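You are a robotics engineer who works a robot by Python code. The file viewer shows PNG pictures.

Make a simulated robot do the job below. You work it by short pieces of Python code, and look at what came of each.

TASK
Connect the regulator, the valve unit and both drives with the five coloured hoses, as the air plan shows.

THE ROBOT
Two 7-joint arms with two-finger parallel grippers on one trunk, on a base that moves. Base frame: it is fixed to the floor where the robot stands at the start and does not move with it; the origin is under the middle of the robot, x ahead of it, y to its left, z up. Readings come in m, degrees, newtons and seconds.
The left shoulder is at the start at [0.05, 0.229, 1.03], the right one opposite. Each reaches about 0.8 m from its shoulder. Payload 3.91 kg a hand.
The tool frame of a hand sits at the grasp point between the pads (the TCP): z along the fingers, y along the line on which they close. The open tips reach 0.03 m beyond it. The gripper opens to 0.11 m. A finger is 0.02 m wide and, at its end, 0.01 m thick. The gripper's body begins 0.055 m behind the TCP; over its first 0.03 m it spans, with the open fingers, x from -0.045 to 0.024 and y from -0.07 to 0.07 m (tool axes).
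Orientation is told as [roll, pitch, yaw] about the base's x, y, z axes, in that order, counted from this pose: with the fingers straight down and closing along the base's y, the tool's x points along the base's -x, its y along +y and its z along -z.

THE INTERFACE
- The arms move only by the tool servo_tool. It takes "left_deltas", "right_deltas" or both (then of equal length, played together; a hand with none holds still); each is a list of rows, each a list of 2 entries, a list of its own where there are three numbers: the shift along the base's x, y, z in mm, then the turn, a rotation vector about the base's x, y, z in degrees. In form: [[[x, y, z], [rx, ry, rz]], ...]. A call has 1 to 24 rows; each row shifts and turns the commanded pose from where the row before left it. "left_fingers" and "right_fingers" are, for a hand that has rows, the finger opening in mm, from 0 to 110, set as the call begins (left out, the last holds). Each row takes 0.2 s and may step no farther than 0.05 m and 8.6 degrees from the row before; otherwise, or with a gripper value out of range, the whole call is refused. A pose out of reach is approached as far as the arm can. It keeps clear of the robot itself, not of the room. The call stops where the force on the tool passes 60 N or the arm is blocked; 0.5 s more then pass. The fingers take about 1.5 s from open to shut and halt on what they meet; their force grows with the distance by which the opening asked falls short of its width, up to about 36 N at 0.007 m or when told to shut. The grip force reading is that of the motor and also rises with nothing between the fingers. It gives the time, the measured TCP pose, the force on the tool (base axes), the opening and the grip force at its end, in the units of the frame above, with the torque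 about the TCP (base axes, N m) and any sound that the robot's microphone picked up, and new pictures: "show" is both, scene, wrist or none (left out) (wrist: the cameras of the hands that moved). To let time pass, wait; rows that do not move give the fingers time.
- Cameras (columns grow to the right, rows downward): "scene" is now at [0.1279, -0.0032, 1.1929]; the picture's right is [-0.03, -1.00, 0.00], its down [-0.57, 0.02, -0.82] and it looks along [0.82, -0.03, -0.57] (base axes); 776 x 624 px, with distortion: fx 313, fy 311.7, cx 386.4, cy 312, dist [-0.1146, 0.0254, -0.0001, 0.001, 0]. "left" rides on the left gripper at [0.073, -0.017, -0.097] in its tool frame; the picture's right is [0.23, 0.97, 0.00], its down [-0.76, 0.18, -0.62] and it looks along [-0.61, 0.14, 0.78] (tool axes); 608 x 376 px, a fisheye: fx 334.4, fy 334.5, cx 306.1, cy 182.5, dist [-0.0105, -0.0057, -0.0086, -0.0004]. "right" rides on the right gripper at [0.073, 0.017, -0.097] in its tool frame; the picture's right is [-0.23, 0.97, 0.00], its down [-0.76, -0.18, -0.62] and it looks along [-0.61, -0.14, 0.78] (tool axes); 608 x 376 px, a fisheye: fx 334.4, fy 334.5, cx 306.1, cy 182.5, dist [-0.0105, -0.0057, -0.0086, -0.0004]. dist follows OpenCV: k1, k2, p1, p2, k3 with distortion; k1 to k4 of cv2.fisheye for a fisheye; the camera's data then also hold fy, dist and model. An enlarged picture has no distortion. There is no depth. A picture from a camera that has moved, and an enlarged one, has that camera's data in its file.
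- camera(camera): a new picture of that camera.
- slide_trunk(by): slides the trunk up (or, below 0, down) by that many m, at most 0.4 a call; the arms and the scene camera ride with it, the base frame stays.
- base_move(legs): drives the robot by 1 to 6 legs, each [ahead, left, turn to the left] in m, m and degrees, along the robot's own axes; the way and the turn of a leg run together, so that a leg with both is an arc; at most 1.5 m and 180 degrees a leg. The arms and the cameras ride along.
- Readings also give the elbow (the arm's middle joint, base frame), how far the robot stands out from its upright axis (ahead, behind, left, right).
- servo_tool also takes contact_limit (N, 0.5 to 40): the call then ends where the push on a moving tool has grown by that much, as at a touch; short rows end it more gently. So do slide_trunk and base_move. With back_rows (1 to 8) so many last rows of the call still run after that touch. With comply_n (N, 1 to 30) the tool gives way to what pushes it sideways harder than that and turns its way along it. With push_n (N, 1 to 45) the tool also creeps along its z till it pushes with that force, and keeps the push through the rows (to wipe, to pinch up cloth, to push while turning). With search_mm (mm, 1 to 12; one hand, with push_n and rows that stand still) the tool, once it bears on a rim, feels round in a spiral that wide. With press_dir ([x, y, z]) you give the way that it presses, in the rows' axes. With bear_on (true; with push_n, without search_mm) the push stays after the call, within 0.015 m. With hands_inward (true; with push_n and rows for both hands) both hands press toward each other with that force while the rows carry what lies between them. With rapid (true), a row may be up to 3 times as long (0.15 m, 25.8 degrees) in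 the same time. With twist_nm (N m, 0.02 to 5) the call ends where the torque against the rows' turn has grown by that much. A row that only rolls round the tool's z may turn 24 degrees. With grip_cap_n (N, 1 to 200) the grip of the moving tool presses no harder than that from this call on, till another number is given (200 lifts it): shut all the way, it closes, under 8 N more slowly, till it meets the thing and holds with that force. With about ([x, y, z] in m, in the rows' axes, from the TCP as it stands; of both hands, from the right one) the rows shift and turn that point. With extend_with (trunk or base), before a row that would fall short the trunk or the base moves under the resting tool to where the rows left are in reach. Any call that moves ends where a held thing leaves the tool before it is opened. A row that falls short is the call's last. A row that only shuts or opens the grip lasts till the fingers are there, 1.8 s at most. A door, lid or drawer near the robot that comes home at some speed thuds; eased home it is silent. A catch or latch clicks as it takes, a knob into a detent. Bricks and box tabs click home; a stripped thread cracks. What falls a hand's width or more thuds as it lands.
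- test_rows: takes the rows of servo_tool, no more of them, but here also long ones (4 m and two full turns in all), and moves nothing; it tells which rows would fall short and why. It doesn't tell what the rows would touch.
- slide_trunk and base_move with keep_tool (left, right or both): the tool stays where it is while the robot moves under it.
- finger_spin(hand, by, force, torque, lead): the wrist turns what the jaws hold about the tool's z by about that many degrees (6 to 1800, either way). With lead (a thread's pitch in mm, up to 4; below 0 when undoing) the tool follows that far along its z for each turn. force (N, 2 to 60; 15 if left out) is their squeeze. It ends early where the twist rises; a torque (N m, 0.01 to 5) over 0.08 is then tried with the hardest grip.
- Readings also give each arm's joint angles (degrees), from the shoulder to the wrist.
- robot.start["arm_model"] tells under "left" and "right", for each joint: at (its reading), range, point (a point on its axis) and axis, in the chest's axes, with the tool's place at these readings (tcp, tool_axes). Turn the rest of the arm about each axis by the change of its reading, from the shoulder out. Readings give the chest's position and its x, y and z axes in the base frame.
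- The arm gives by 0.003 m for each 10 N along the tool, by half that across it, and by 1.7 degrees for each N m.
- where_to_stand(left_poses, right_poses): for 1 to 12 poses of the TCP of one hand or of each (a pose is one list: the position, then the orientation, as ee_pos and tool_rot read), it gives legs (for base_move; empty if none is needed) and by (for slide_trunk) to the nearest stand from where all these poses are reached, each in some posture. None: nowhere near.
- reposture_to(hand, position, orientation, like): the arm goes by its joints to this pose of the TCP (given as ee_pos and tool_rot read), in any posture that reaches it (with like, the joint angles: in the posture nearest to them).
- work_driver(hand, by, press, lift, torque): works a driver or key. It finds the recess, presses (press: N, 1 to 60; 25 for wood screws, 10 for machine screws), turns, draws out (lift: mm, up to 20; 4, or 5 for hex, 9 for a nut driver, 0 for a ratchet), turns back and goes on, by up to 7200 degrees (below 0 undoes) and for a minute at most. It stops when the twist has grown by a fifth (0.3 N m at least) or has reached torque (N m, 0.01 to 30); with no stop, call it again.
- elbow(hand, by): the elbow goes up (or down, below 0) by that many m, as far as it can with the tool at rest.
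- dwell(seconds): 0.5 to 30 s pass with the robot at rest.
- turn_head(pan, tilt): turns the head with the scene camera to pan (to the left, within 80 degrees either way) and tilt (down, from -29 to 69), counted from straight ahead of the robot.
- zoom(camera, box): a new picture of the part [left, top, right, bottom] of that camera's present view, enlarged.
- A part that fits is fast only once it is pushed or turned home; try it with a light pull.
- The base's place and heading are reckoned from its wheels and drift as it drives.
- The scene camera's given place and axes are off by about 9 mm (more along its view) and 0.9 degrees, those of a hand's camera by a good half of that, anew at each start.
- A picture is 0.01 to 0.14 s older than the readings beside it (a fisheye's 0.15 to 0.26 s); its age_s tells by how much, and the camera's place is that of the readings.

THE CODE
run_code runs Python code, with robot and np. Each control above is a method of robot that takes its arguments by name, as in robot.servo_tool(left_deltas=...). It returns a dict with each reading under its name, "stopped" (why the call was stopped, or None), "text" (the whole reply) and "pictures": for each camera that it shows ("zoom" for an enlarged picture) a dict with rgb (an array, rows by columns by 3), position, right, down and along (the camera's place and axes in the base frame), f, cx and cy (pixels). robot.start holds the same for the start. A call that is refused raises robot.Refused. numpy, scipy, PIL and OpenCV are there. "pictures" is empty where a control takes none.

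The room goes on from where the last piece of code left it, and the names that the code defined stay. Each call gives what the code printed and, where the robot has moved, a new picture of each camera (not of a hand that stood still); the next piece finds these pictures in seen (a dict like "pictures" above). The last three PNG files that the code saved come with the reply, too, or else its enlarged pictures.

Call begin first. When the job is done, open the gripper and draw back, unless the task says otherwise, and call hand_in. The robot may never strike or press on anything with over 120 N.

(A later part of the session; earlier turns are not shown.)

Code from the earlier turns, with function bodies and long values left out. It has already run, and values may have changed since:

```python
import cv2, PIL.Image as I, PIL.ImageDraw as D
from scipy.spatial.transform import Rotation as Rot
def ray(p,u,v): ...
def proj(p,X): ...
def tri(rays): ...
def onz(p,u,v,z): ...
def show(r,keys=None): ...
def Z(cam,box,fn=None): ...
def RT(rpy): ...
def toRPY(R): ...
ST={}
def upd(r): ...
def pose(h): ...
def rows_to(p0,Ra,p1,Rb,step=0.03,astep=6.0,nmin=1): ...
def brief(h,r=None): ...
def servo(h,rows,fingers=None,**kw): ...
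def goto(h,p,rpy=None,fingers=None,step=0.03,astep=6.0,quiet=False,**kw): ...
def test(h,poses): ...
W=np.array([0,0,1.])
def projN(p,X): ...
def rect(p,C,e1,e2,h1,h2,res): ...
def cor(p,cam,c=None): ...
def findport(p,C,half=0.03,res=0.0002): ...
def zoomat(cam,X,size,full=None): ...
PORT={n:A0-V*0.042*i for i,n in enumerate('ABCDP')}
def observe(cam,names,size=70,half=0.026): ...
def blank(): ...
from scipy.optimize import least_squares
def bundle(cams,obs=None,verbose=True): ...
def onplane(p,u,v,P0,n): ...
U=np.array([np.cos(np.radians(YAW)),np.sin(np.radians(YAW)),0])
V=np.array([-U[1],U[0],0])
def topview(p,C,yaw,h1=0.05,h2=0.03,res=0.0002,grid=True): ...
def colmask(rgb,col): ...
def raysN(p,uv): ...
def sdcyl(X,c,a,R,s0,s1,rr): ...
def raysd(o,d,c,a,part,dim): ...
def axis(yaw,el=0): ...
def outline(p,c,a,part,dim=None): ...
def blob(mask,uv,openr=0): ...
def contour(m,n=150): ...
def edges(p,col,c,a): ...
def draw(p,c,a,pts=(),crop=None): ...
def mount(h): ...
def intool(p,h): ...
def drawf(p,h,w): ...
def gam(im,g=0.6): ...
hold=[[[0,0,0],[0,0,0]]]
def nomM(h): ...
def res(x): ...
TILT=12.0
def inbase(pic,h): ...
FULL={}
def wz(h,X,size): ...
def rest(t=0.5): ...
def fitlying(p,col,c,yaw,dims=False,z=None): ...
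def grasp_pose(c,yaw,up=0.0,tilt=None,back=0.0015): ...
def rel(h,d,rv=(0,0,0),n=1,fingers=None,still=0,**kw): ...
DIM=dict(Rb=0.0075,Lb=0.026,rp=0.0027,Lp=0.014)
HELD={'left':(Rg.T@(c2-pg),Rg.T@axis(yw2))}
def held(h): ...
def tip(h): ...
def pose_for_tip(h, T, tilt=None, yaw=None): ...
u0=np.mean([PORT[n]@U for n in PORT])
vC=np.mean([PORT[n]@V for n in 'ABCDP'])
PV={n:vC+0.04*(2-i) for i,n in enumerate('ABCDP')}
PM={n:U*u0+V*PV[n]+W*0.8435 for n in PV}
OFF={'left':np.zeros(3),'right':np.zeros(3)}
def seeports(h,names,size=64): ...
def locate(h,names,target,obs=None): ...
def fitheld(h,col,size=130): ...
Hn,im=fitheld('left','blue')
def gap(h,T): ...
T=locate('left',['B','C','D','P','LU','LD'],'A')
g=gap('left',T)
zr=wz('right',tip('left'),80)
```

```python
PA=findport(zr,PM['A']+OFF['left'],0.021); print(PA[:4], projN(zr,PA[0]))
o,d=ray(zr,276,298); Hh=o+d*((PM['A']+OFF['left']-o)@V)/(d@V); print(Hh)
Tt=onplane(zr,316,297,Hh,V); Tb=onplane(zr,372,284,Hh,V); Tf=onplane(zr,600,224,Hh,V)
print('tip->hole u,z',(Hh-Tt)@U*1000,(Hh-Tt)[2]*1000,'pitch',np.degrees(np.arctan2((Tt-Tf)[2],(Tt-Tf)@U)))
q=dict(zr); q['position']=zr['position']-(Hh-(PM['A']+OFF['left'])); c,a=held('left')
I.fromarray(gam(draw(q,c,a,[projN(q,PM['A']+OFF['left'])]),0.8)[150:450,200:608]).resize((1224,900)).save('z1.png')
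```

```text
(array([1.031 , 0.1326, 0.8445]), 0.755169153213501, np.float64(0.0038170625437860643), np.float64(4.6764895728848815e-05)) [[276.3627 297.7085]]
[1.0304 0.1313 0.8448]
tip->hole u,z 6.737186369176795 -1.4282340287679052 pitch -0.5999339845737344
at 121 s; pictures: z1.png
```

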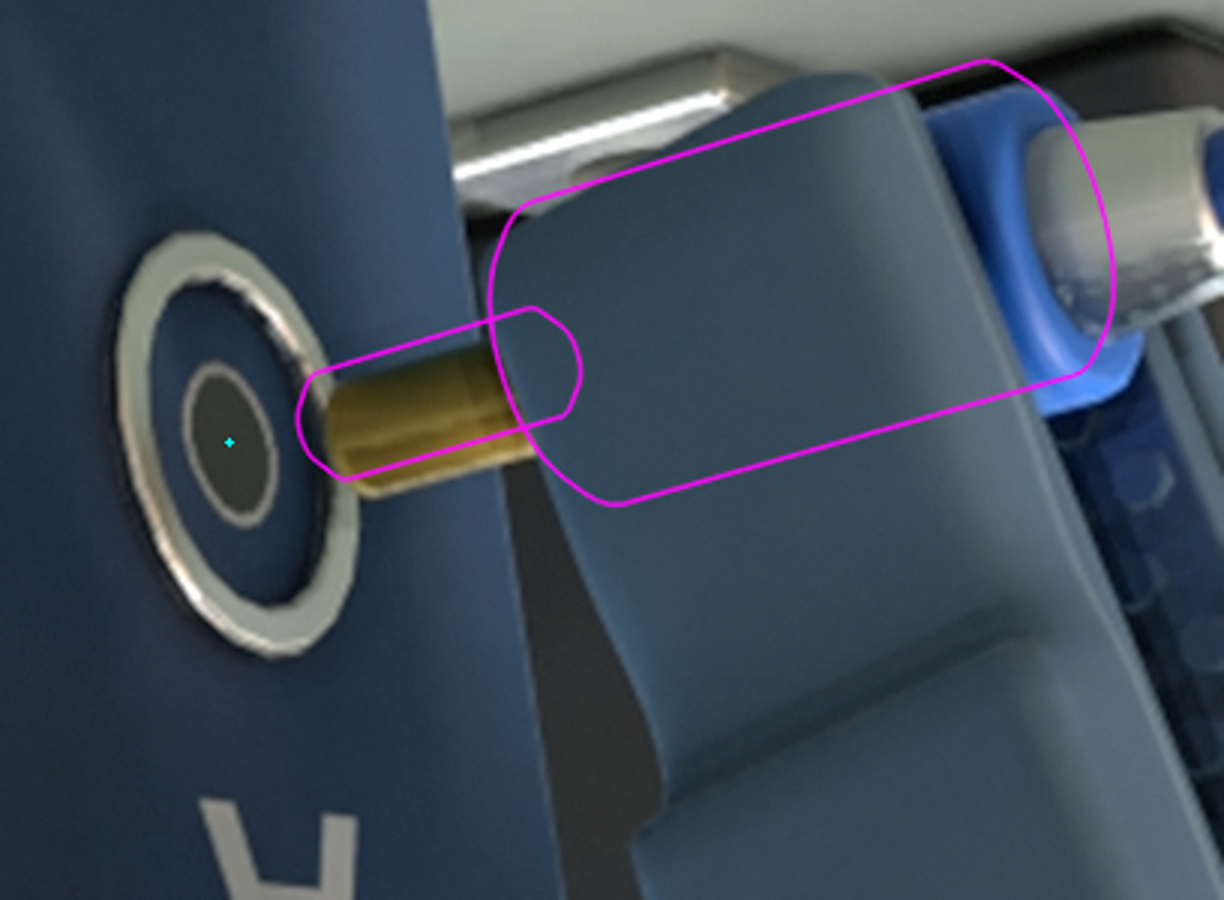

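```python
p_,R_=pose('left'); HELD['left']=(HELD['left'][0]+R_.T@(-U*0.0012+W*0.0013-V*0.0002),HELD['left'][1])
g=gap('left',T)
rel('left',V*g[1]+W*g[2],still=2); 
T=locate('left',['B','C','D','P','LU','LD'],'A'); g=gap('left',T)
r=rel('left',U*0.020,n=20,contact_limit=6); print(r['text'][:400]); rest(); brief('left'); print(ST['left_mean force'])
T=locate('left',['B','C','D','P','LU','LD'],'A'); g=gap('left',T)
zr=wz('right',tip('left'),80); I.fromarray(gam(zr['rgb'],0.8)).save('z1.png')
```

```text
tip->hole u,v,z mm [ 5.95 -0.28 -1.63]
ports {'B': (np.float64(0.01), np.float64(3.81)), 'C': (np.float64(0.01), np.float64(3.83)), 'D': (np.float64(0.03), np.float64(3.83)), 'P': (np.float64(0.05), np.float64(3.83)), 'LU': (np.float64(0.02), np.float64(3.84)), 'LD': (np.float64(0.03), np.float64(3.84))} off [-0.3  2.3  1.5] rot [ 0.07  0.   -0.  ]
tip->hole u,v,z mm [ 5.88  0.62 -0.53]
STOPPED stopped in row 15 (left hand): the force on the tool changed by as much as was asked; the commanded pose now lies on the row's line, as far along as the tool got
time_s: 124.9
left_ee_pos: [1.0046, 0.1293, 0.8684]
left_tool_rot: [0.1, -12.3, 3.7]
left_contact_force: [2.1, 1.6, 0.4]
left_ft_torque: [0.08, -0.08, 0.04]
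left_gripper_width: 0.0138
left_grip_force: 36.1
left_joint angles: [86.8, 16.2, -88.6, 58.8, 78.6, -79.9, 43.1]
left_elbow: [0.716, 0.2976, 1.0613]
right_ee_pos: [0.9304, -0.0594, 0.8787]
right_tool_rot: [0.0, -35.0, 70.1]
right_contact_force
left pos [1.0046, 0.1293, 0.8684] rot [0.1, -12.3, 3.7] F [2.0, 1.7, 0.2] w 0.0138 g 36.1 stop None
[2.12, 1.48, 0.1]
ports {'B': (np.float64(0.02), np.float64(3.88)), 'C': (np.float64(0.02), np.float64(3.88)), 'D': (np.float64(0.02), np.float64(3.88)), 'P': (np.float64(0.07), np.float64(3.87)), 'LU': (np.float64(0.04), np.float64(3.93)), 'LD': (np.float64(0.1), np.float64(3.94))} off [-1.5 -0.   1.8] rot [-0.03 -0.    0.17]
tip->hole u,v,z mm [-6.78  0.01 -0.28]
at 125 s; pictures: scene, left, z1.png
```

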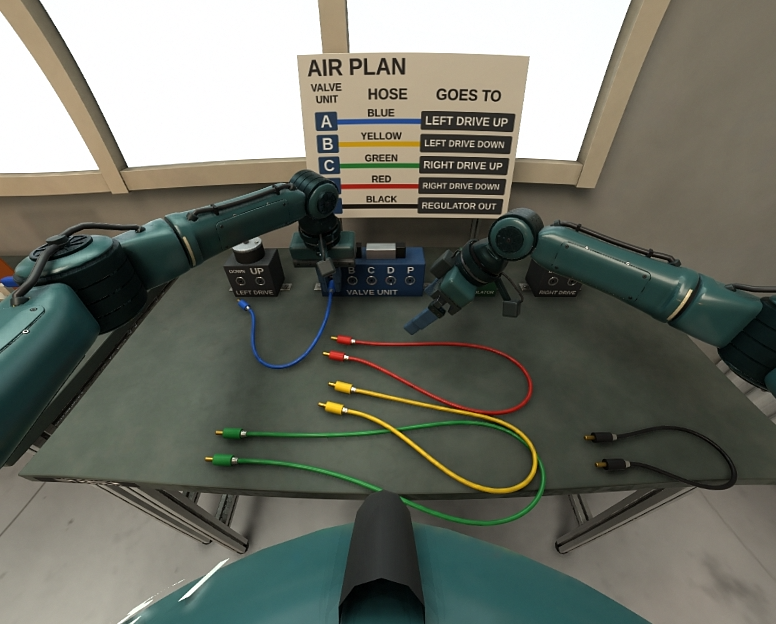

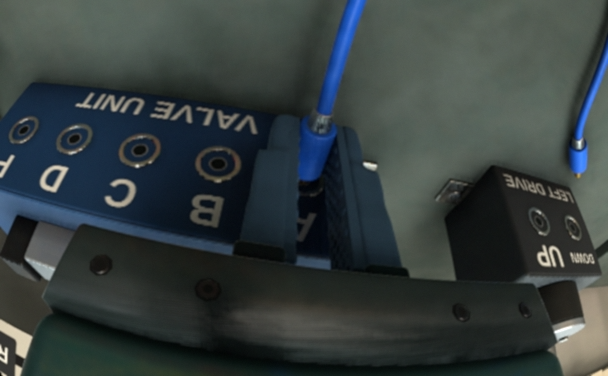

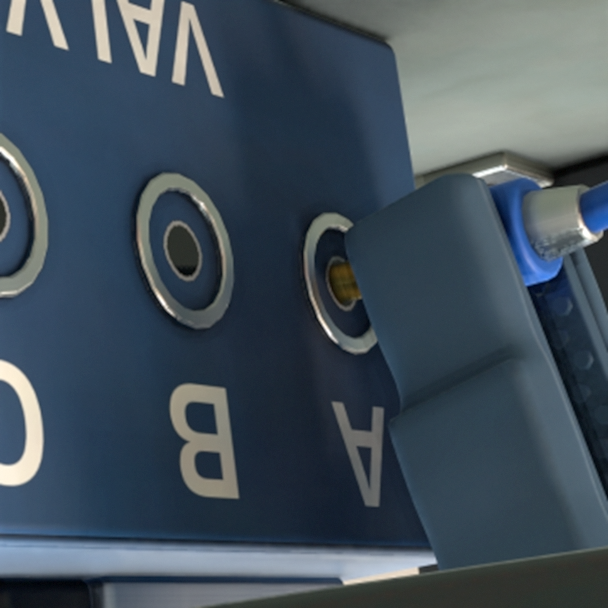

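```python
def extra(r):
    return [l for l in r['text'].split('\n') if not l.startswith(('left_','right_','time_s','trunk travel','robot x','stands out','chest ','head pan'))]
def Fuvz(h):
    F=np.array(ST.get(h+'_mean force',ST[h+'_contact_force'])); return np.array([F@U,F@V,F[2]])
p0=pose('left')[0]
for i in range(14):
    r=rel('left',U*0.001,still=3); F=Fuvz('left'); print(i,round((pose('left')[0]-p0)@U*1000,1),F.round(1),extra(r))
    if F[0]<-24: break
T=locate('left',['B','C','D','P','LU','LD'],'A'); g=gap('left',T)
zr=wz('right',tip('left'),80); c,a=held('left'); p=wz('left',c,130); I.fromarray(np.hstack([gam(zr['rgb'],0.8),draw(p,c,a)])).save('z1.png')
```

```text
0 0.1 [-0.3  2.2  0.3] ["left joints allow a turn about the tool's z of: [210.0, -130.0]"]
1 0.2 [-3.3  2.9  0.8] ["left joints allow a turn about the tool's z of: [210.0, -130.0]"]
2 3.2 [-3.6  3.5  1.8] ["left joints allow a turn about the tool's z of: [210.0, -130.0]"]
3 3.6 [-4.6  3.3  0.8] ["left joints allow a turn about the tool's z of: [210.0, -130.0]"]
4 2.4 [-6.8  4.1  2. ] ["left joints allow a turn about the tool's z of: [210.0, -130.0]"]
5 2.8 [-8.2  3.4  2.4] ["left joints allow a turn about the tool's z of: [210.0, -130.0]"]
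6 3.6 [-10.4   3.5   1.2] ["left joints allow a turn about the tool's z of: [210.0, -130.0]"]
7 3.9 [-10.9   3.3   2.2] ["left joints allow a turn about the tool's z of: [210.0, -130.0]"]
8 4.6 [-12.4   4.    2.6] ["left joints allow a turn about the tool's z of: [210.0, -130.0]"]
9 4.7 [-14.9   4.2   2.4] ["left joints allow a turn about the tool's z of: [210.0, -130.0]"]
10 6.2 [-10.9   3.7   2.4] ["left joints allow a turn about the tool's z of: [210.0, -130.0]"]
11 8.1 [-11.3   2.8   2.6] ["left joints allow a turn about the tool's z of: [210.0, -130.0]", 'heard: snap']
12 8.8 [-10.8   2.7   2.3] ["left joints allow a turn about the tool's z of: [210.0, -130.0]"]
13 8.9 [-13.5   2.5   1. ] ["left joints allow a turn about the tool's z of: [210.0, -130.0]"]
ports {'B': (np.float64(0.01), np.float64(3.82)), 'C': (np.float64(0.02), np.float64(3.83)), 'D': (np.float64(0.03), np.float64(3.83)), 'P': (np.float64(0.07), np.float64(3.82)), 'LU': (np.float64(0.02), np.float64(3.86)), 'LD': (np.float64(0.09), np.float64(3.86))} off [-1.   2.   2.4] rot [0.12 0.01 0.08]
tip->hole u,v,z mm [-14.77   0.    -0.18]
at 138 s; pictures: scene, left, z1.png
```

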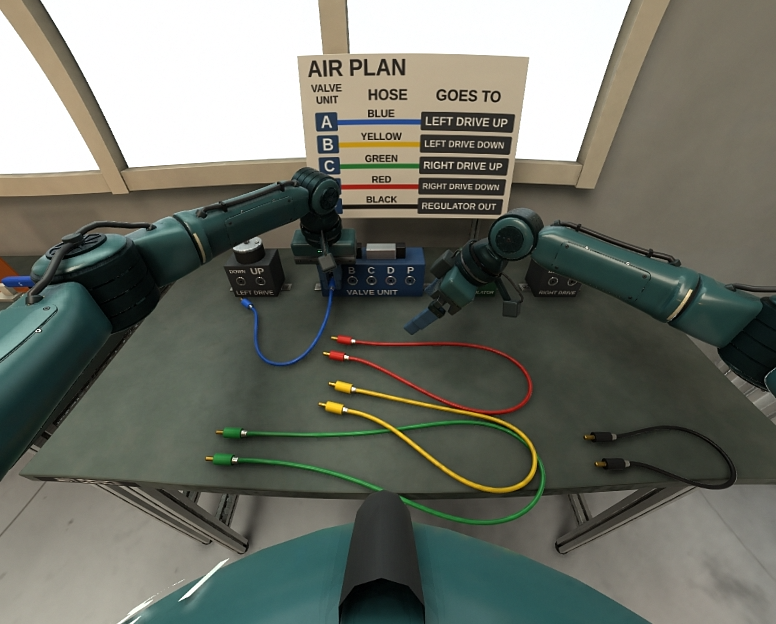

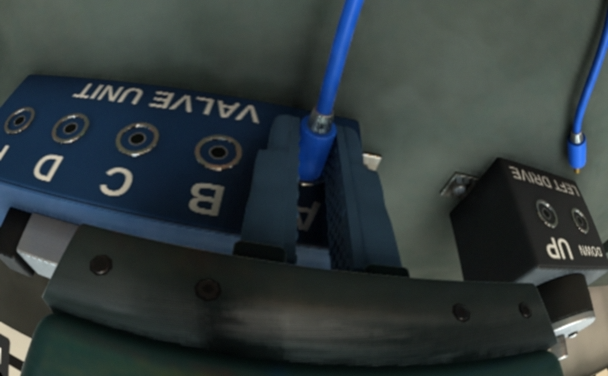

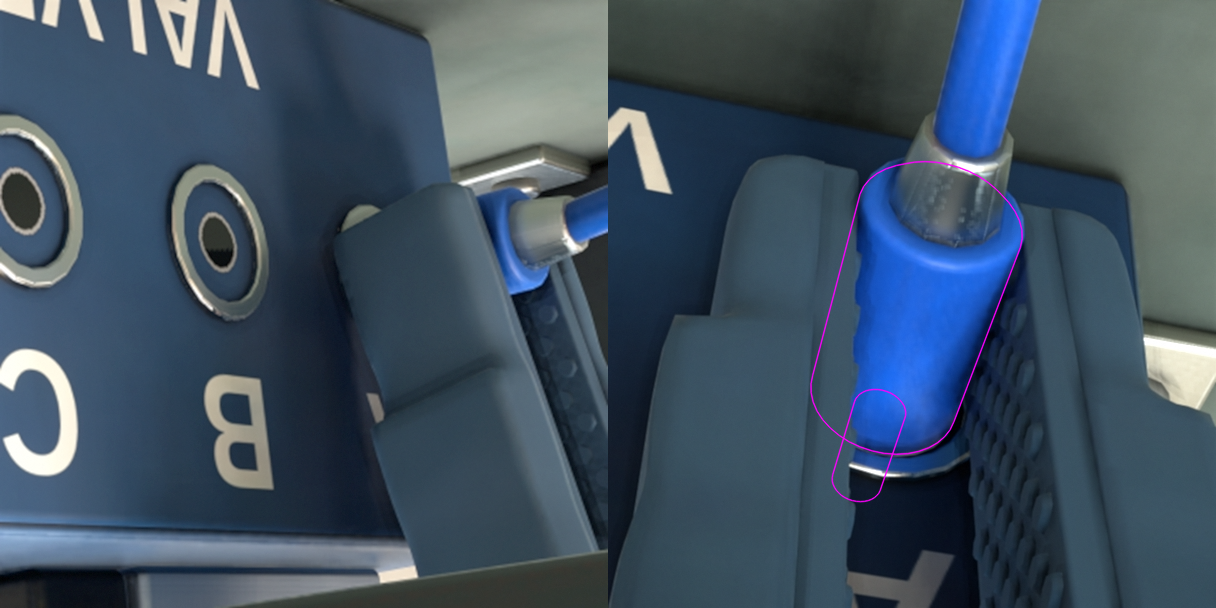

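```python
def extra(r):
    return [l for l in r['text'].split('\n') if not l.startswith(('left','right','time_s','trunk travel','robot x','stands out','chest ','head pan'))]
for i in range(10):
    r=rel('left',-U*0.001,still=3); F=Fuvz('left'); print(i,round((pose('left')[0]-p0)@U*1000,1),F.round(1),extra(r))
    if F[0]>3.5: break
T=locate('left',['B','C','D','P','LU','LD'],'A'); g=gap('left',T)
blank()
```

```text
0 8.9 [-13.2   3.    1.2] []
1 8.8 [-8.   2.6  0.2] []
2 8.7 [-5.5  2.9  0.7] []
3 8.7 [-5.9  3.3  0.1] []
4 8.7 [-2.8  2.7  0.2] []
5 8.6 [-0.1  2.7  0.2] []
6 8.5 [ 3.2  1.  -0.3] []
7 8.4 [ 5.5  0.6 -0.2] []
ports {'B': (np.float64(0.0), np.float64(3.84)), 'C': (np.float64(0.01), np.float64(3.85)), 'D': (np.float64(0.01), np.float64(3.85)), 'P': (np.float64(0.0), np.float64(3.84)), 'LU': (np.float64(0.02), np.float64(3.86)), 'LD': (np.float64(0.03), np.float64(3.86))} off [-0.9  1.9  2.4] rot [-0.02 -0.    0.02]
tip->hole u,v,z mm [-14.71  -0.01  -0.38]
at 145 s; pictures: scene, b.png
```

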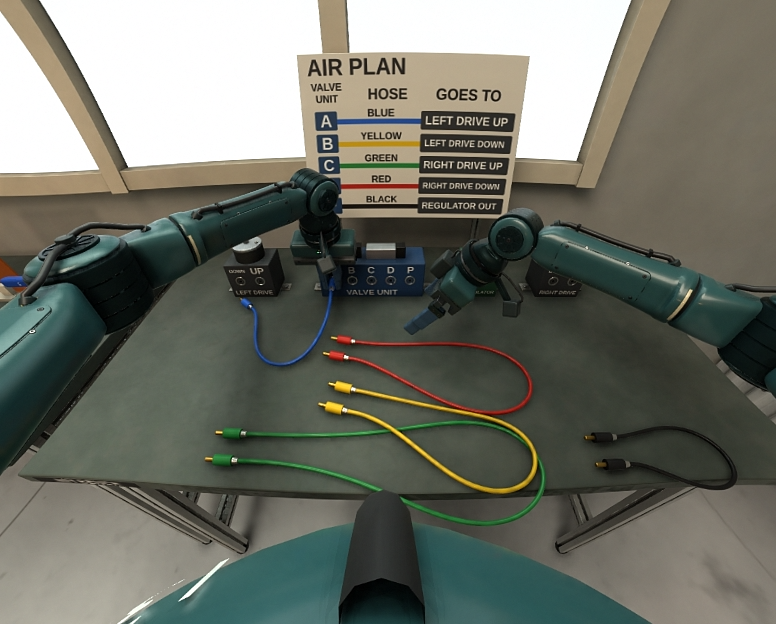

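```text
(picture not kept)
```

```python
rel('left',U*0.0018,still=3); print(Fuvz('left'))
servo('left',hold*5,fingers=27); brief('left')
rel('left',-U*0.012+W*0.045,n=5); rest()
zr=wz('right',PM['A']-U*0.015,80); im1=gam(zr['rgb'],0.8)
goto('right',[0.88,-0.25,0.97],[0,-12,30],quiet=True)
goto('left',[0.93,0.29,0.93],[0,-15,20],fingers=60,quiet=True); rest()
p=wz('left',[0.985,0.33,0.807],200)
I.fromarray(np.hstack([im1,p['rgb']])).save('z1.png')
```

```text
[2.9454 2.402  0.12  ]
left pos [1.0133, 0.1309, 0.8682] rot [0.1, -12.3, 3.5] F [0.8, -0.6, -0.5] w 0.0266 g 0.0 stop None
left pos [0.9283, 0.2886, 0.9325] rot [-0.3, -15.1, 19.6] F [0.2, 0.1, 0.5] w 0.0596 g 0.1 stop None
   err mm 3.3 deg 0.6 q [91.3, 46.5, -85.7, 87.7, 78.2, -86.9, 56.8] elbow [0.6339, 0.4388, 1.0891]
at 153 s; pictures: scene, right, left, z1.png
```

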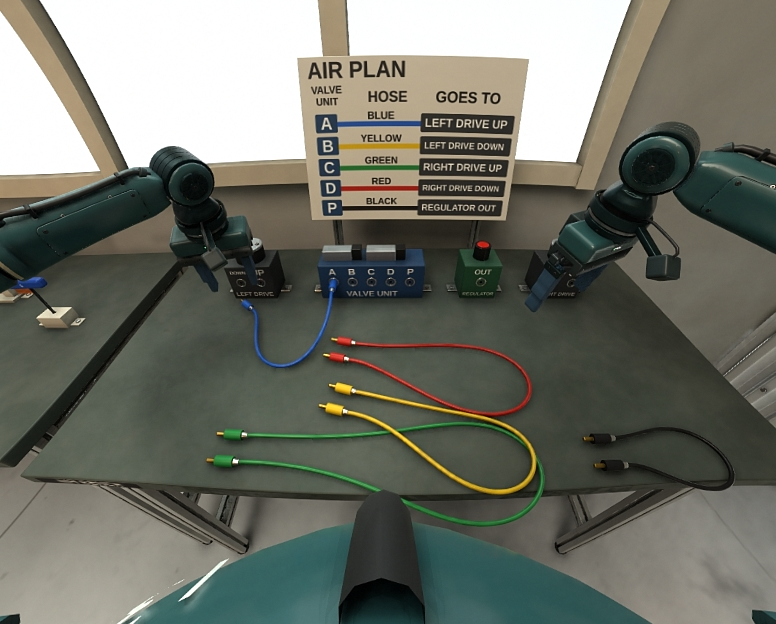

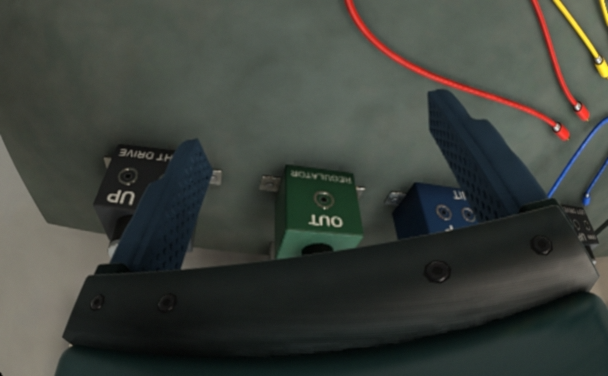

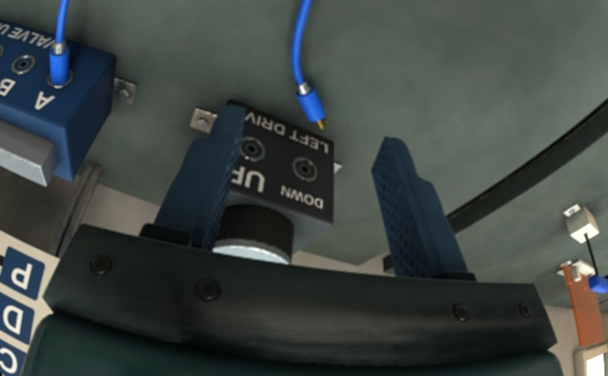

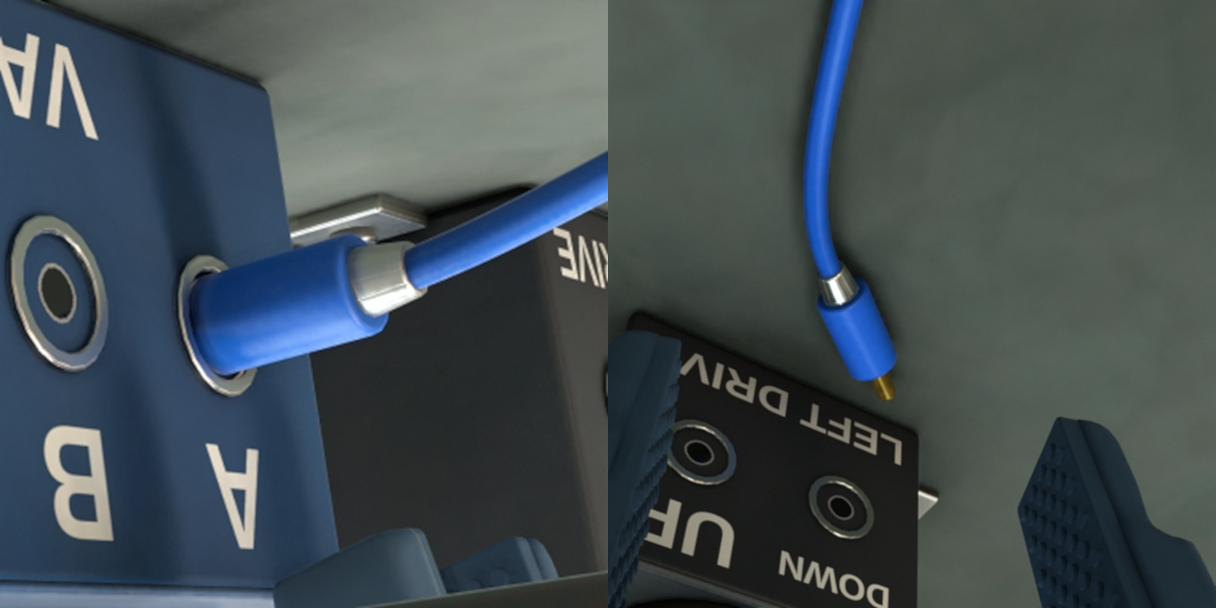

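```python
c,yw,im=fitlying(p,'blue',[0.985,0.33,0.807],50)
fl=inbase(robot.camera(camera='left')['pictures']['left'],'left')
for uv in [(298,70),(297,45),(301,20),(307,0)]: print(onz(fl,*uv,0.803))
sc=robot.camera(camera='scene')['pictures']['scene']
for uv in [(247,303),(256,315),(257,330),(256,345),(261,359),(277,367)]: print('scene',onz(sc,*uv,0.803))
goto('left',[0.89,0.30,0.875],[0,-5,15],fingers=30,quiet=True); rest()
p=wz('left',[0.89,0.30,0.803],240)
m=colmask(p['rgb'],'blue')
for v in range(20,608,60):
    xs=np.where(m[v,100:500])[0]+100
    if len(xs): print(v,onz(p,xs.mean(),v,0.803),len(xs))
I.fromarray(p['rgb']).save('z1.png')
```

```text
plug [0.9895 0.3184 0.807 ] yaw 52.7 med 0.10
[0.9706 0.2949 0.803 ]
[0.9527 0.2834 0.803 ]
[0.9345 0.2755 0.803 ]
[0.9199 0.271  0.803 ]
scene [0.9913 0.3241 0.803 ]
scene [0.9551 0.2889 0.803 ]
scene [0.9126 0.2703 0.803 ]
scene [0.8739 0.2574 0.803 ]
scene [0.8419 0.2356 0.803 ]
scene [0.8268 0.2006 0.803 ]
left pos [0.893, 0.3007, 0.8746] rot [-0.1, -5.2, 15.4] F [-0.1, -0.1, 0.1] w 0.0297 g 0.0 stop None
   err mm 3.1 deg 0.5 q [85.1, 49.9, -86.1, 88.6, 82.8, -86.6, 50.1] elbow [0.6187, 0.4495, 1.0656]
20 [0.8631 0.2456 0.803 ] 32
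80 [0.872  0.2513 0.803 ] 30
140 [0.8825 0.2566 0.803 ] 29
200 [0.8947 0.2616 0.803 ] 27
260 [0.9089 0.2666 0.803 ] 26
320 [0.9251 0.2718 0.803 ] 24
380 [0.9436 0.2779 0.803 ] 23
560 [1.004  0.3304 0.803 ] 40
at 155 s; pictures: scene, left, z1.png
```

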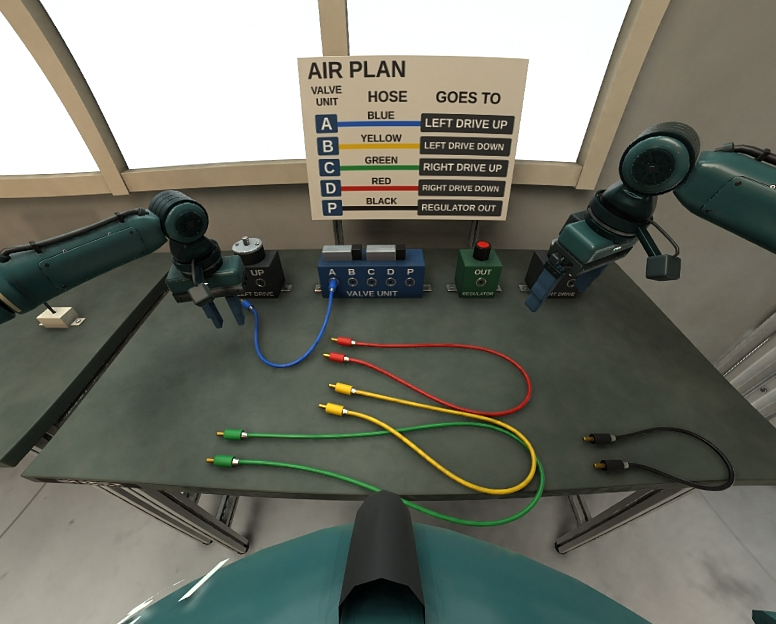

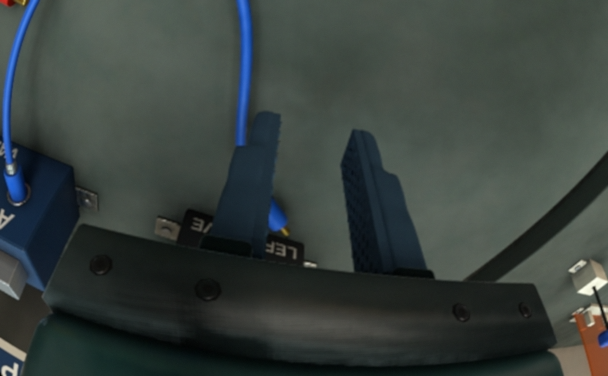

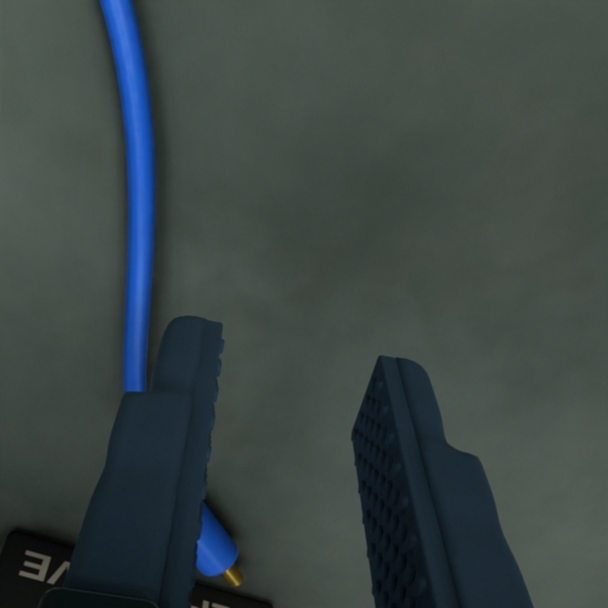

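```python
P,o=grasp_pose([0.932,0.274,0.803],18,0.008,tilt=4,back=0); goto('left',P+[0,0,0.02],o,quiet=True); goto('left',P,o,step=0.01); 
rel('left',[0,0,-0.012],n=12,contact_limit=2.5); rel('left',[0,0,0.0005])
servo('left',hold*8,fingers=2.5); brief('left')
p=wz('left',[0.932,0.274,0.803],200); im1=p['rgb']
rel('left',[0,0,0.004]); rel('left',[-0.08,0.012,0],rv=[0,0,-8],n=10); rel('left',[0,0,-0.003]); brief('left')
servo('left',hold*6,fingers=30); rel('left',[0,0,0.04],n=4); rest()
p=wz('left',[0.90,0.32,0.803],240)
I.fromarray(np.hstack([im1,p['rgb']])).save('z1.png')
```

```text
left pos [0.9285, 0.273, 0.8393] rot [0.2, -3.8, 18.2] F [0.9, -0.7, 0.1] w 0.0297 g 0.2 stop None
   err mm 1.7 deg 0.4 q [83.4, 40.3, -88.6, 77.1, 82.6, -83.8, 51.4] elbow [0.6541, 0.414, 1.0523]
STOPPED stopped in row 11 (left hand): the force on the tool changed by as much as was asked; the commanded pose now lies on the row's line, as far along as the tool got
left pos [0.9298, 0.2728, 0.8303] rot [0.2, -3.8, 18.2] F [-0.9, -0.6, -0.4] w 0.005 g 12.0 stop None
left pos [0.8493, 0.2843, 0.8315] rot [-0.2, -4.1, 10.2] F [0.9, -0.7, 0.3] w 0.005 g 13.1 stop None
at 170 s; pictures: scene, left, z1.png
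```

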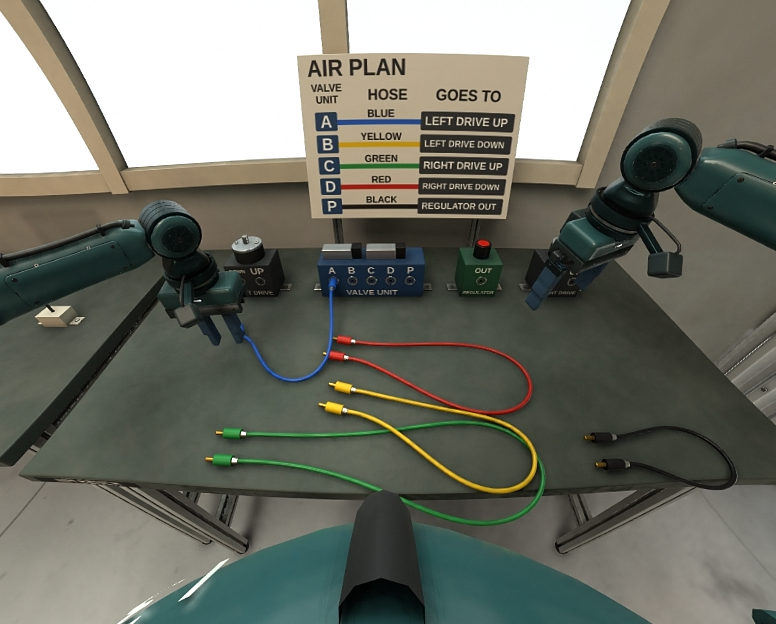

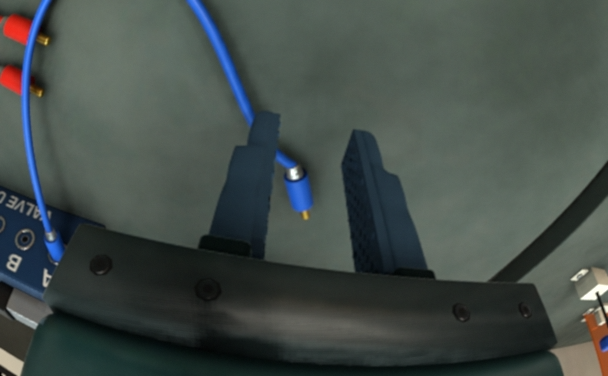

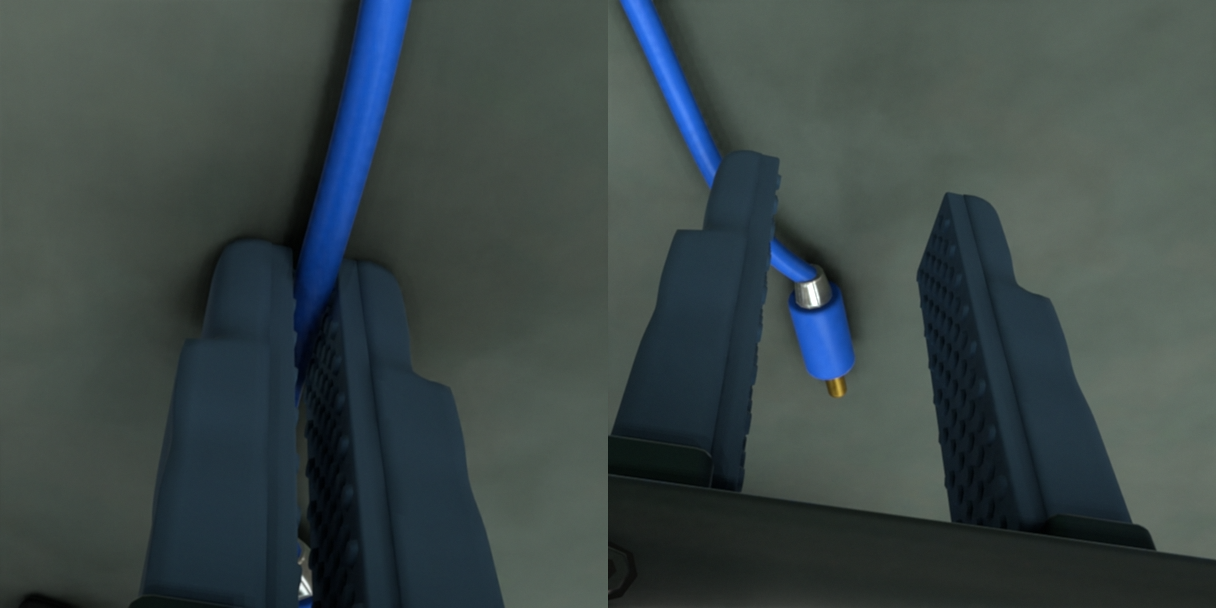

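```python
def hover(h,col,c,yw,up=0.03,fingers=34,tilt=None,step=0.03):
    P,o=grasp_pose(c,yw,up,tilt); goto(h,P,o,fingers=fingers,quiet=True,step=step); rest()
    p=wz(h,c,150); return fitlying(p,col,c,yw)
def descend(h,col,c,yw,fingers=30,tilt=None):
    P,o=grasp_pose(c,yw,0.005,tilt); goto(h,P+[0,0,0.015],o,fingers=fingers,quiet=True,step=0.012); goto(h,P,o,quiet=True,step=0.006,contact_limit=5)
    rel(h,[0,0,-0.009],n=9,contact_limit=2.5); rest(); brief(h)
    p=wz(h,c,150); c2,yw2,im=fitlying(p,col,c,yw)
    P,o=grasp_pose(c2,yw2,0,tilt); d=P-pose(h)[0]; print('diff mm',(d*1000).round(1),'dyaw %.1f'%(yw2-ST[h+'_tool_rot'][2]))
    return c2,yw2,im,d
def close(h,col,c2,yw2):
    pg,Rg=pose(h); HELD[h]=(Rg.T@(c2-pg),Rg.T@axis(yw2))
    servo(h,hold*4,fingers=19); servo(h,hold*6,fingers=0); brief(h)
c,yw,im=fitlying(p,'blue',onz(p,213,335,0.807),20)
c,yw,im1=hover('left','blue',c,yw)
c2,yw2,im2,d=descend('left','blue',c,yw)
I.fromarray(np.hstack([im1,im2])).save('z1.png')
```

```text
plug [0.9142 0.3023 0.807 ] yaw 32.2 med 0.14
plug [0.9138 0.3011 0.807 ] yaw 32.2 med 0.08
STOPPED stopped in row 7 (left hand): the force on the tool changed by as much as was asked; the commanded pose now lies on the row's line, as far along as the tool got
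left pos [0.9073, 0.2972, 0.8322] rot [0.2, -12.2, 32.1] F [-0.5, -0.6, 0.4] w 0.0302 g 0.1 stop None
plug [0.9146 0.303  0.807 ] yaw 32.3 med 0.08
diff mm [ 1.5  2.2 -0.3] dyaw 0.2
at 175 s; pictures: scene, left, z1.png
```

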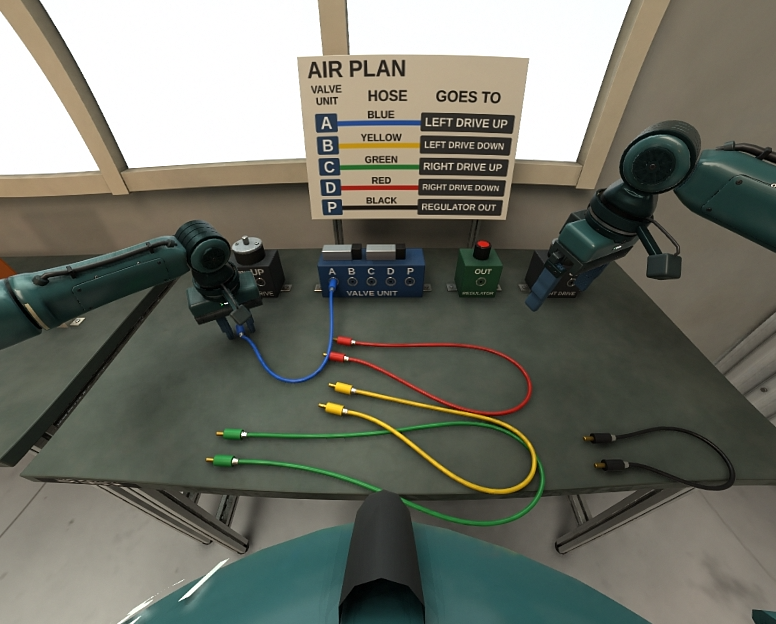

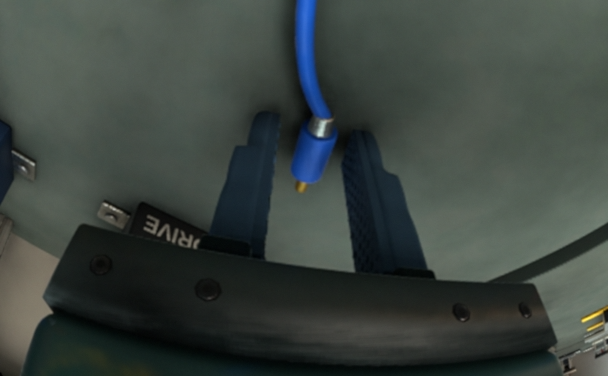

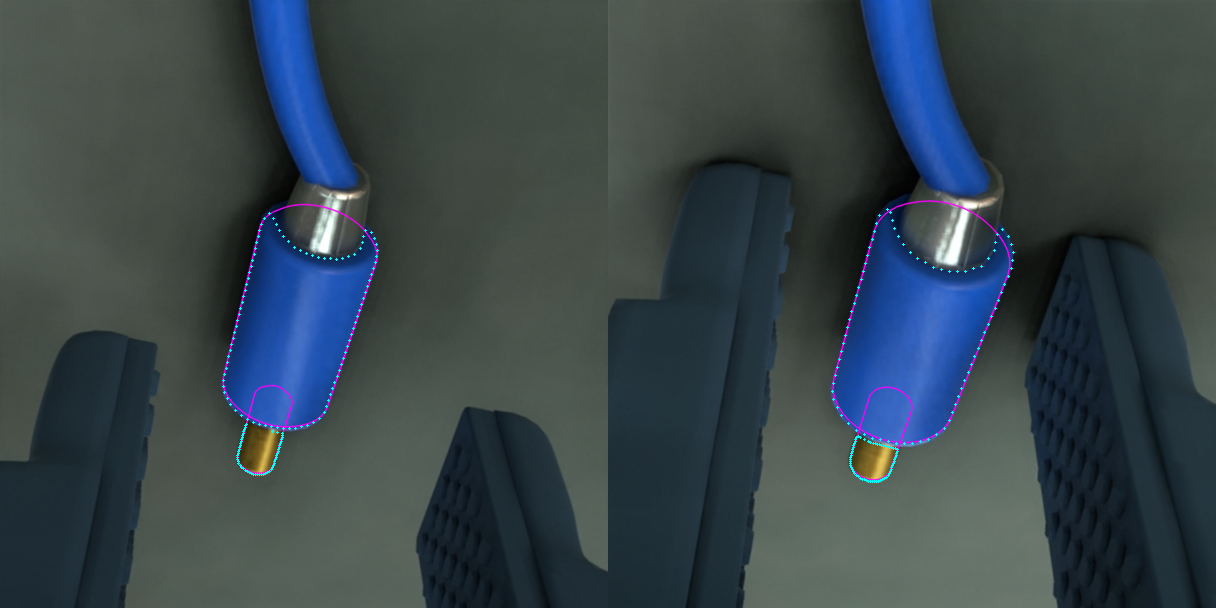

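```python
ZT=0.8003
def cornerz(h):
    p,R=pose(h); return (p+R@np.array([0.01,0,0.03]))[2]
def grasp_pose(c,yaw,up=0.0,tilt=None,back=0.001):
    tilt=TILT if tilt is None else tilt; t=np.radians(tilt); a=axis(yaw)
    zt=ZT+0.03*np.cos(t)+0.01*np.sin(t)
    P=np.array(c)-a*back-a*(zt-c[2])*np.tan(t); P[2]=zt+up
    return P,[0,-tilt,yaw]
def finish_grasp(h,col,c2,yw2,d,tilt=None):
    if np.linalg.norm(d[:2])>0.001 or abs(yw2-ST[h+'_tool_rot'][2])>1.5:
        rel(h,[d[0],d[1],0.0003],rv=[0,0,(yw2-ST[h+'_tool_rot'][2]+180)%360-180],still=2); rel(h,[0,0,-0.0003],still=2); rest()
    p=wz(h,c2,150); c2,yw2,im=fitlying(p,col,c2,yw2,z=cornerz(h)+0.0077)
    close(h,col,c2,yw2); print('HELD',HELD[h][0]*1000)
    rel(h,[0,0,0.045],n=5); rest(); brief(h)
    HELD[h],im2=fitheld(h,col)
    return np.hstack([im,im2])
im=finish_grasp('left','blue',c2,yw2,d)
I.fromarray(im).save('z1.png')
P,o=pose_for_tip('left',PM['LU']+OFF['left']-U*0.015); goto('left',P-U*0.03,o,step=0.015,astep=4,quiet=True); goto('left',P,o,step=0.01); rest()
T=locate('left',['A','B','C','D','LU','LD'],'LU'); g=gap('left',T)
```

```text
plug [0.9133 0.3016 0.8082] yaw 32.3 med 0.09
left pos [0.9092, 0.299, 0.8307] rot [0.1, -11.9, 32.6] F [0.3, -0.6, 2.8] w 0.0135 g 36.4 stop None
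HELD [ 0.8642 -0.8507 24.0958]
left pos [0.9103, 0.2998, 0.8766] rot [0.3, -11.7, 32.5] F [-0.4, 0.6, -0.8] w 0.0135 g 35.9 stop None
held mm [ 0.49 -0.3  24.1 ] tilt 11.6 side 0.3 tip moved [-0.43  0.65 -0.26]
left pos [0.9429, 0.2841, 0.8685] rot [-0.2, -11.8, 2.9] F [0.2, 0.2, 0.0] w 0.0135 g 35.5 stop None
   err mm 3.7 deg 0.3 q [84.6, 44.1, -86.3, 80.7, 79.5, -79.6, 36.0] elbow [0.6402, 0.4311, 1.059]
left pos [0.9762, 0.2898, 0.869] rot [-0.2, -11.7, 3.0] F [0.2, 0.6, -0.3] w 0.0135 g 35.9 stop None
   err mm 1.8 deg 0.2 q [84.8, 38.6, -85.5, 69.7, 79.9, -79.4, 30.4] elbow [0.6607, 0.4045, 1.0597]
no port seen
Traceback (most recent call last):
  File "code36", line 21, in <module>
    T=locate('left',['A','B','C','D','LU','LD'],'LU'); g=gap('left',T)
                                                         ~~~^^^^^^^^^^
  File "code25", line 55, in gap
    d=T-tip(h); g=np.array([d@U,d@V,d[2]]); print('tip->hole u,v,z mm',(g*1000).round(2)); return g
      ~^~~~~~~
TypeError: unsupported operand type(s) for -: 'NoneType' and 'float'
at 186 s; pictures: scene, left, z1.png
```

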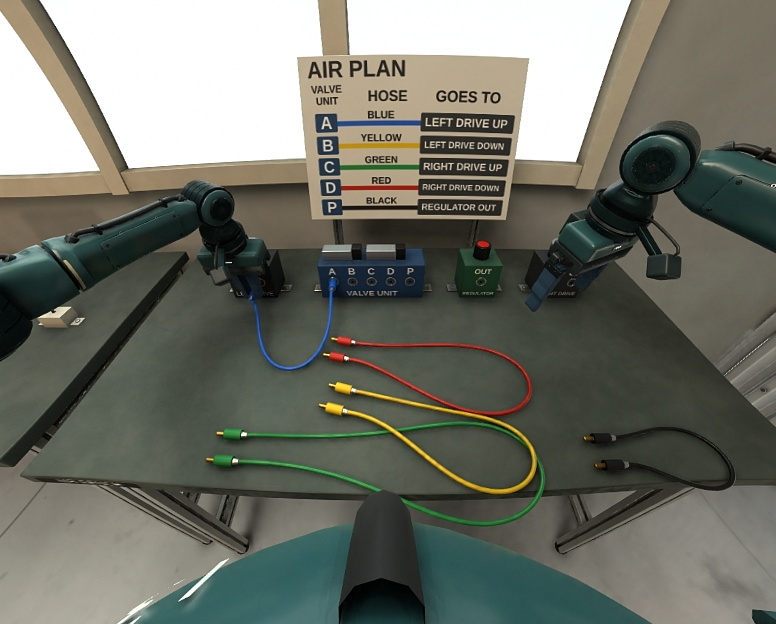

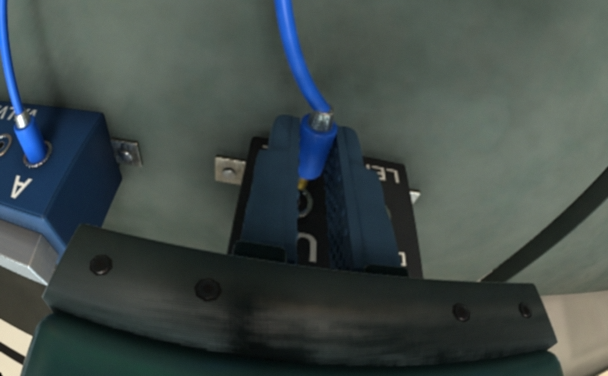

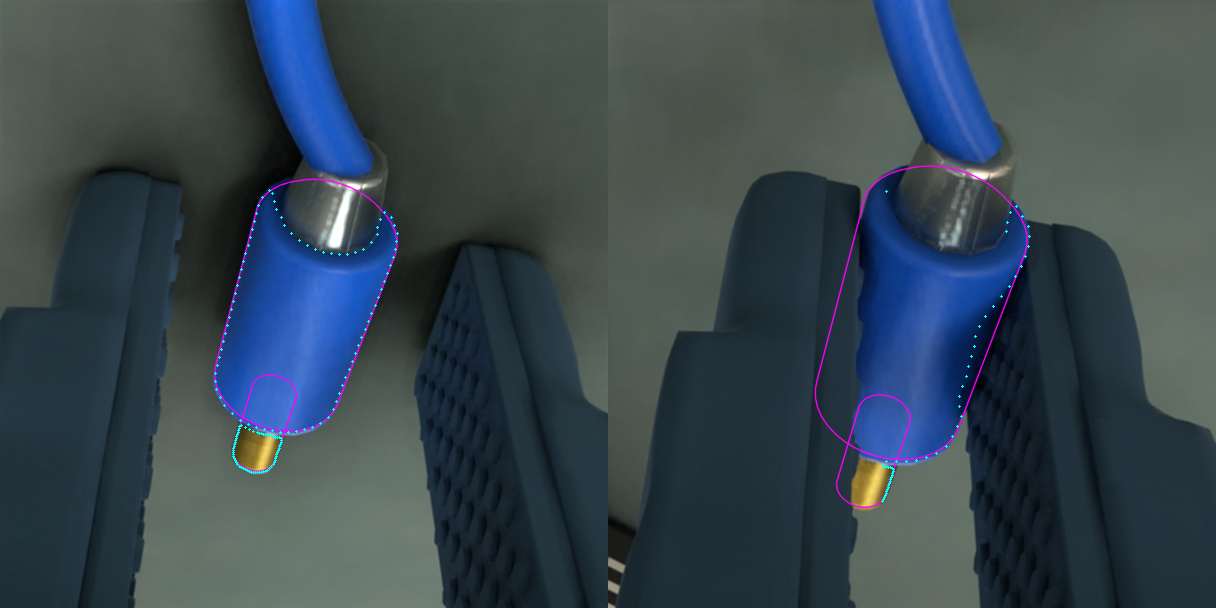

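```python
from scipy.ndimage import map_coordinates as mc
def occl(h,p):
    P,R=pose(h); m=np.zeros(p['rgb'].shape[:2],np.uint8); w=ST[h+'_gripper_width']/2-0.0008
    for s in(1,-1):
        for z0,z1,t in((-0.06,0.008,0.0195),(0.0,0.031,0.012)):
            X=np.array([[x,s*y,z] for x in(-0.011,0.0115) for y in(w,w+t) for z in(z0,z1)])
            cv2.fillConvexPoly(m,cv2.convexHull(projN(p,P+X@R.T).astype(np.float32))[:,0].astype(np.int32),1)
    c,a=held(h)
    for part in('body','pin'): cv2.fillConvexPoly(m,outline(p,c,a,part).astype(np.int32),1)
    return cv2.dilate(m,np.ones((13,13),np.uint8))
def lipfit(h,X,size=64,search=0.003):
    z=wz(h,X,size); m=occl(h,z); g=z['rgb'][...,:2].mean(2).astype(np.float32)
    th=np.linspace(0,2*np.pi,120,endpoint=False); ci=np.outer(np.cos(th),V)+np.outer(np.sin(th),W)
    def samp(C,r):
        uv=projN(z,C+ci*r); return mc(g,[uv[:,1],uv[:,0]],order=1),mc(m.astype(np.float32),[uv[:,1],uv[:,0]],order=0)<0.5
    def score(C):
        a,ka=samp(C,0.00385); b,kb=samp(C,0.00335); c,kc=samp(C,0.00435); k=ka&kb&kc
        return np.sum(np.clip(a-np.maximum(b,c),-20,40)[k])/(k.sum()+15),k.sum()
    best=X
    for rng,st in((search,0.0002),(0.0003,0.00005)):
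        gr=np.arange(-rng,rng+st/2,st); Cs=[best+V*a+W*b for a in gr for b in gr]; sc=[score(C)[0] for C in Cs]; best=Cs[int(np.argmax(sc))]
    s,n=score(best); im=gam(z['rgb'],0.75).copy(); im[m>0]=(im[m>0]*0.8).astype(np.uint8)
    for q in projN(z,best+ci[::4]*0.00385): cv2.circle(im,(int(round(q[0])),int(round(q[1]))),1,(255,0,255),-1)
    c,a=held(h); cv2.polylines(im,[(outline(z,c,a,'pin')*8).astype(np.int32)],True,(0,255,255),1,cv2.LINE_AA,3)
    print('lip score %.1f arc %d deg, shift v,z mm'%(s,n*3),np.round([(best-X)@V*1000,(best-X)[2]*1000],2))
    return best,s,n*3,im
rel('left',-V*0.009-U*0.004,still=2); rest()
T=locate('left',['B','C','D','LU','LD'],'LU'); g=gap('left',T)
T1,s,n,im1=lipfit('left',T)
rel('left',U*(g[0]-0.014)+V*g[1]+W*g[2],n=2,still=2); rest()
T2,s,n,im2=lipfit('left',T); g=gap('left',T2)
I.fromarray(np.hstack([im1,im2])).save('z1.png')
```

```text
ports {'LU': (np.float64(0.0), np.float64(3.84))} off [-1.2  0.9  1.7] rot [0. 0. 0.]
tip->hole u,v,z mm [17.38  6.84  0.09]
lip score 32.4 arc 192 deg, shift v,z mm [ 0.05 -0.05]
lip score 0.0 arc 0 deg, shift v,z mm [-3.3 -3.3]
tip->hole u,v,z mm [14.7  -4.62 -4.01]
at 188 s; pictures: scene, z1.png
```

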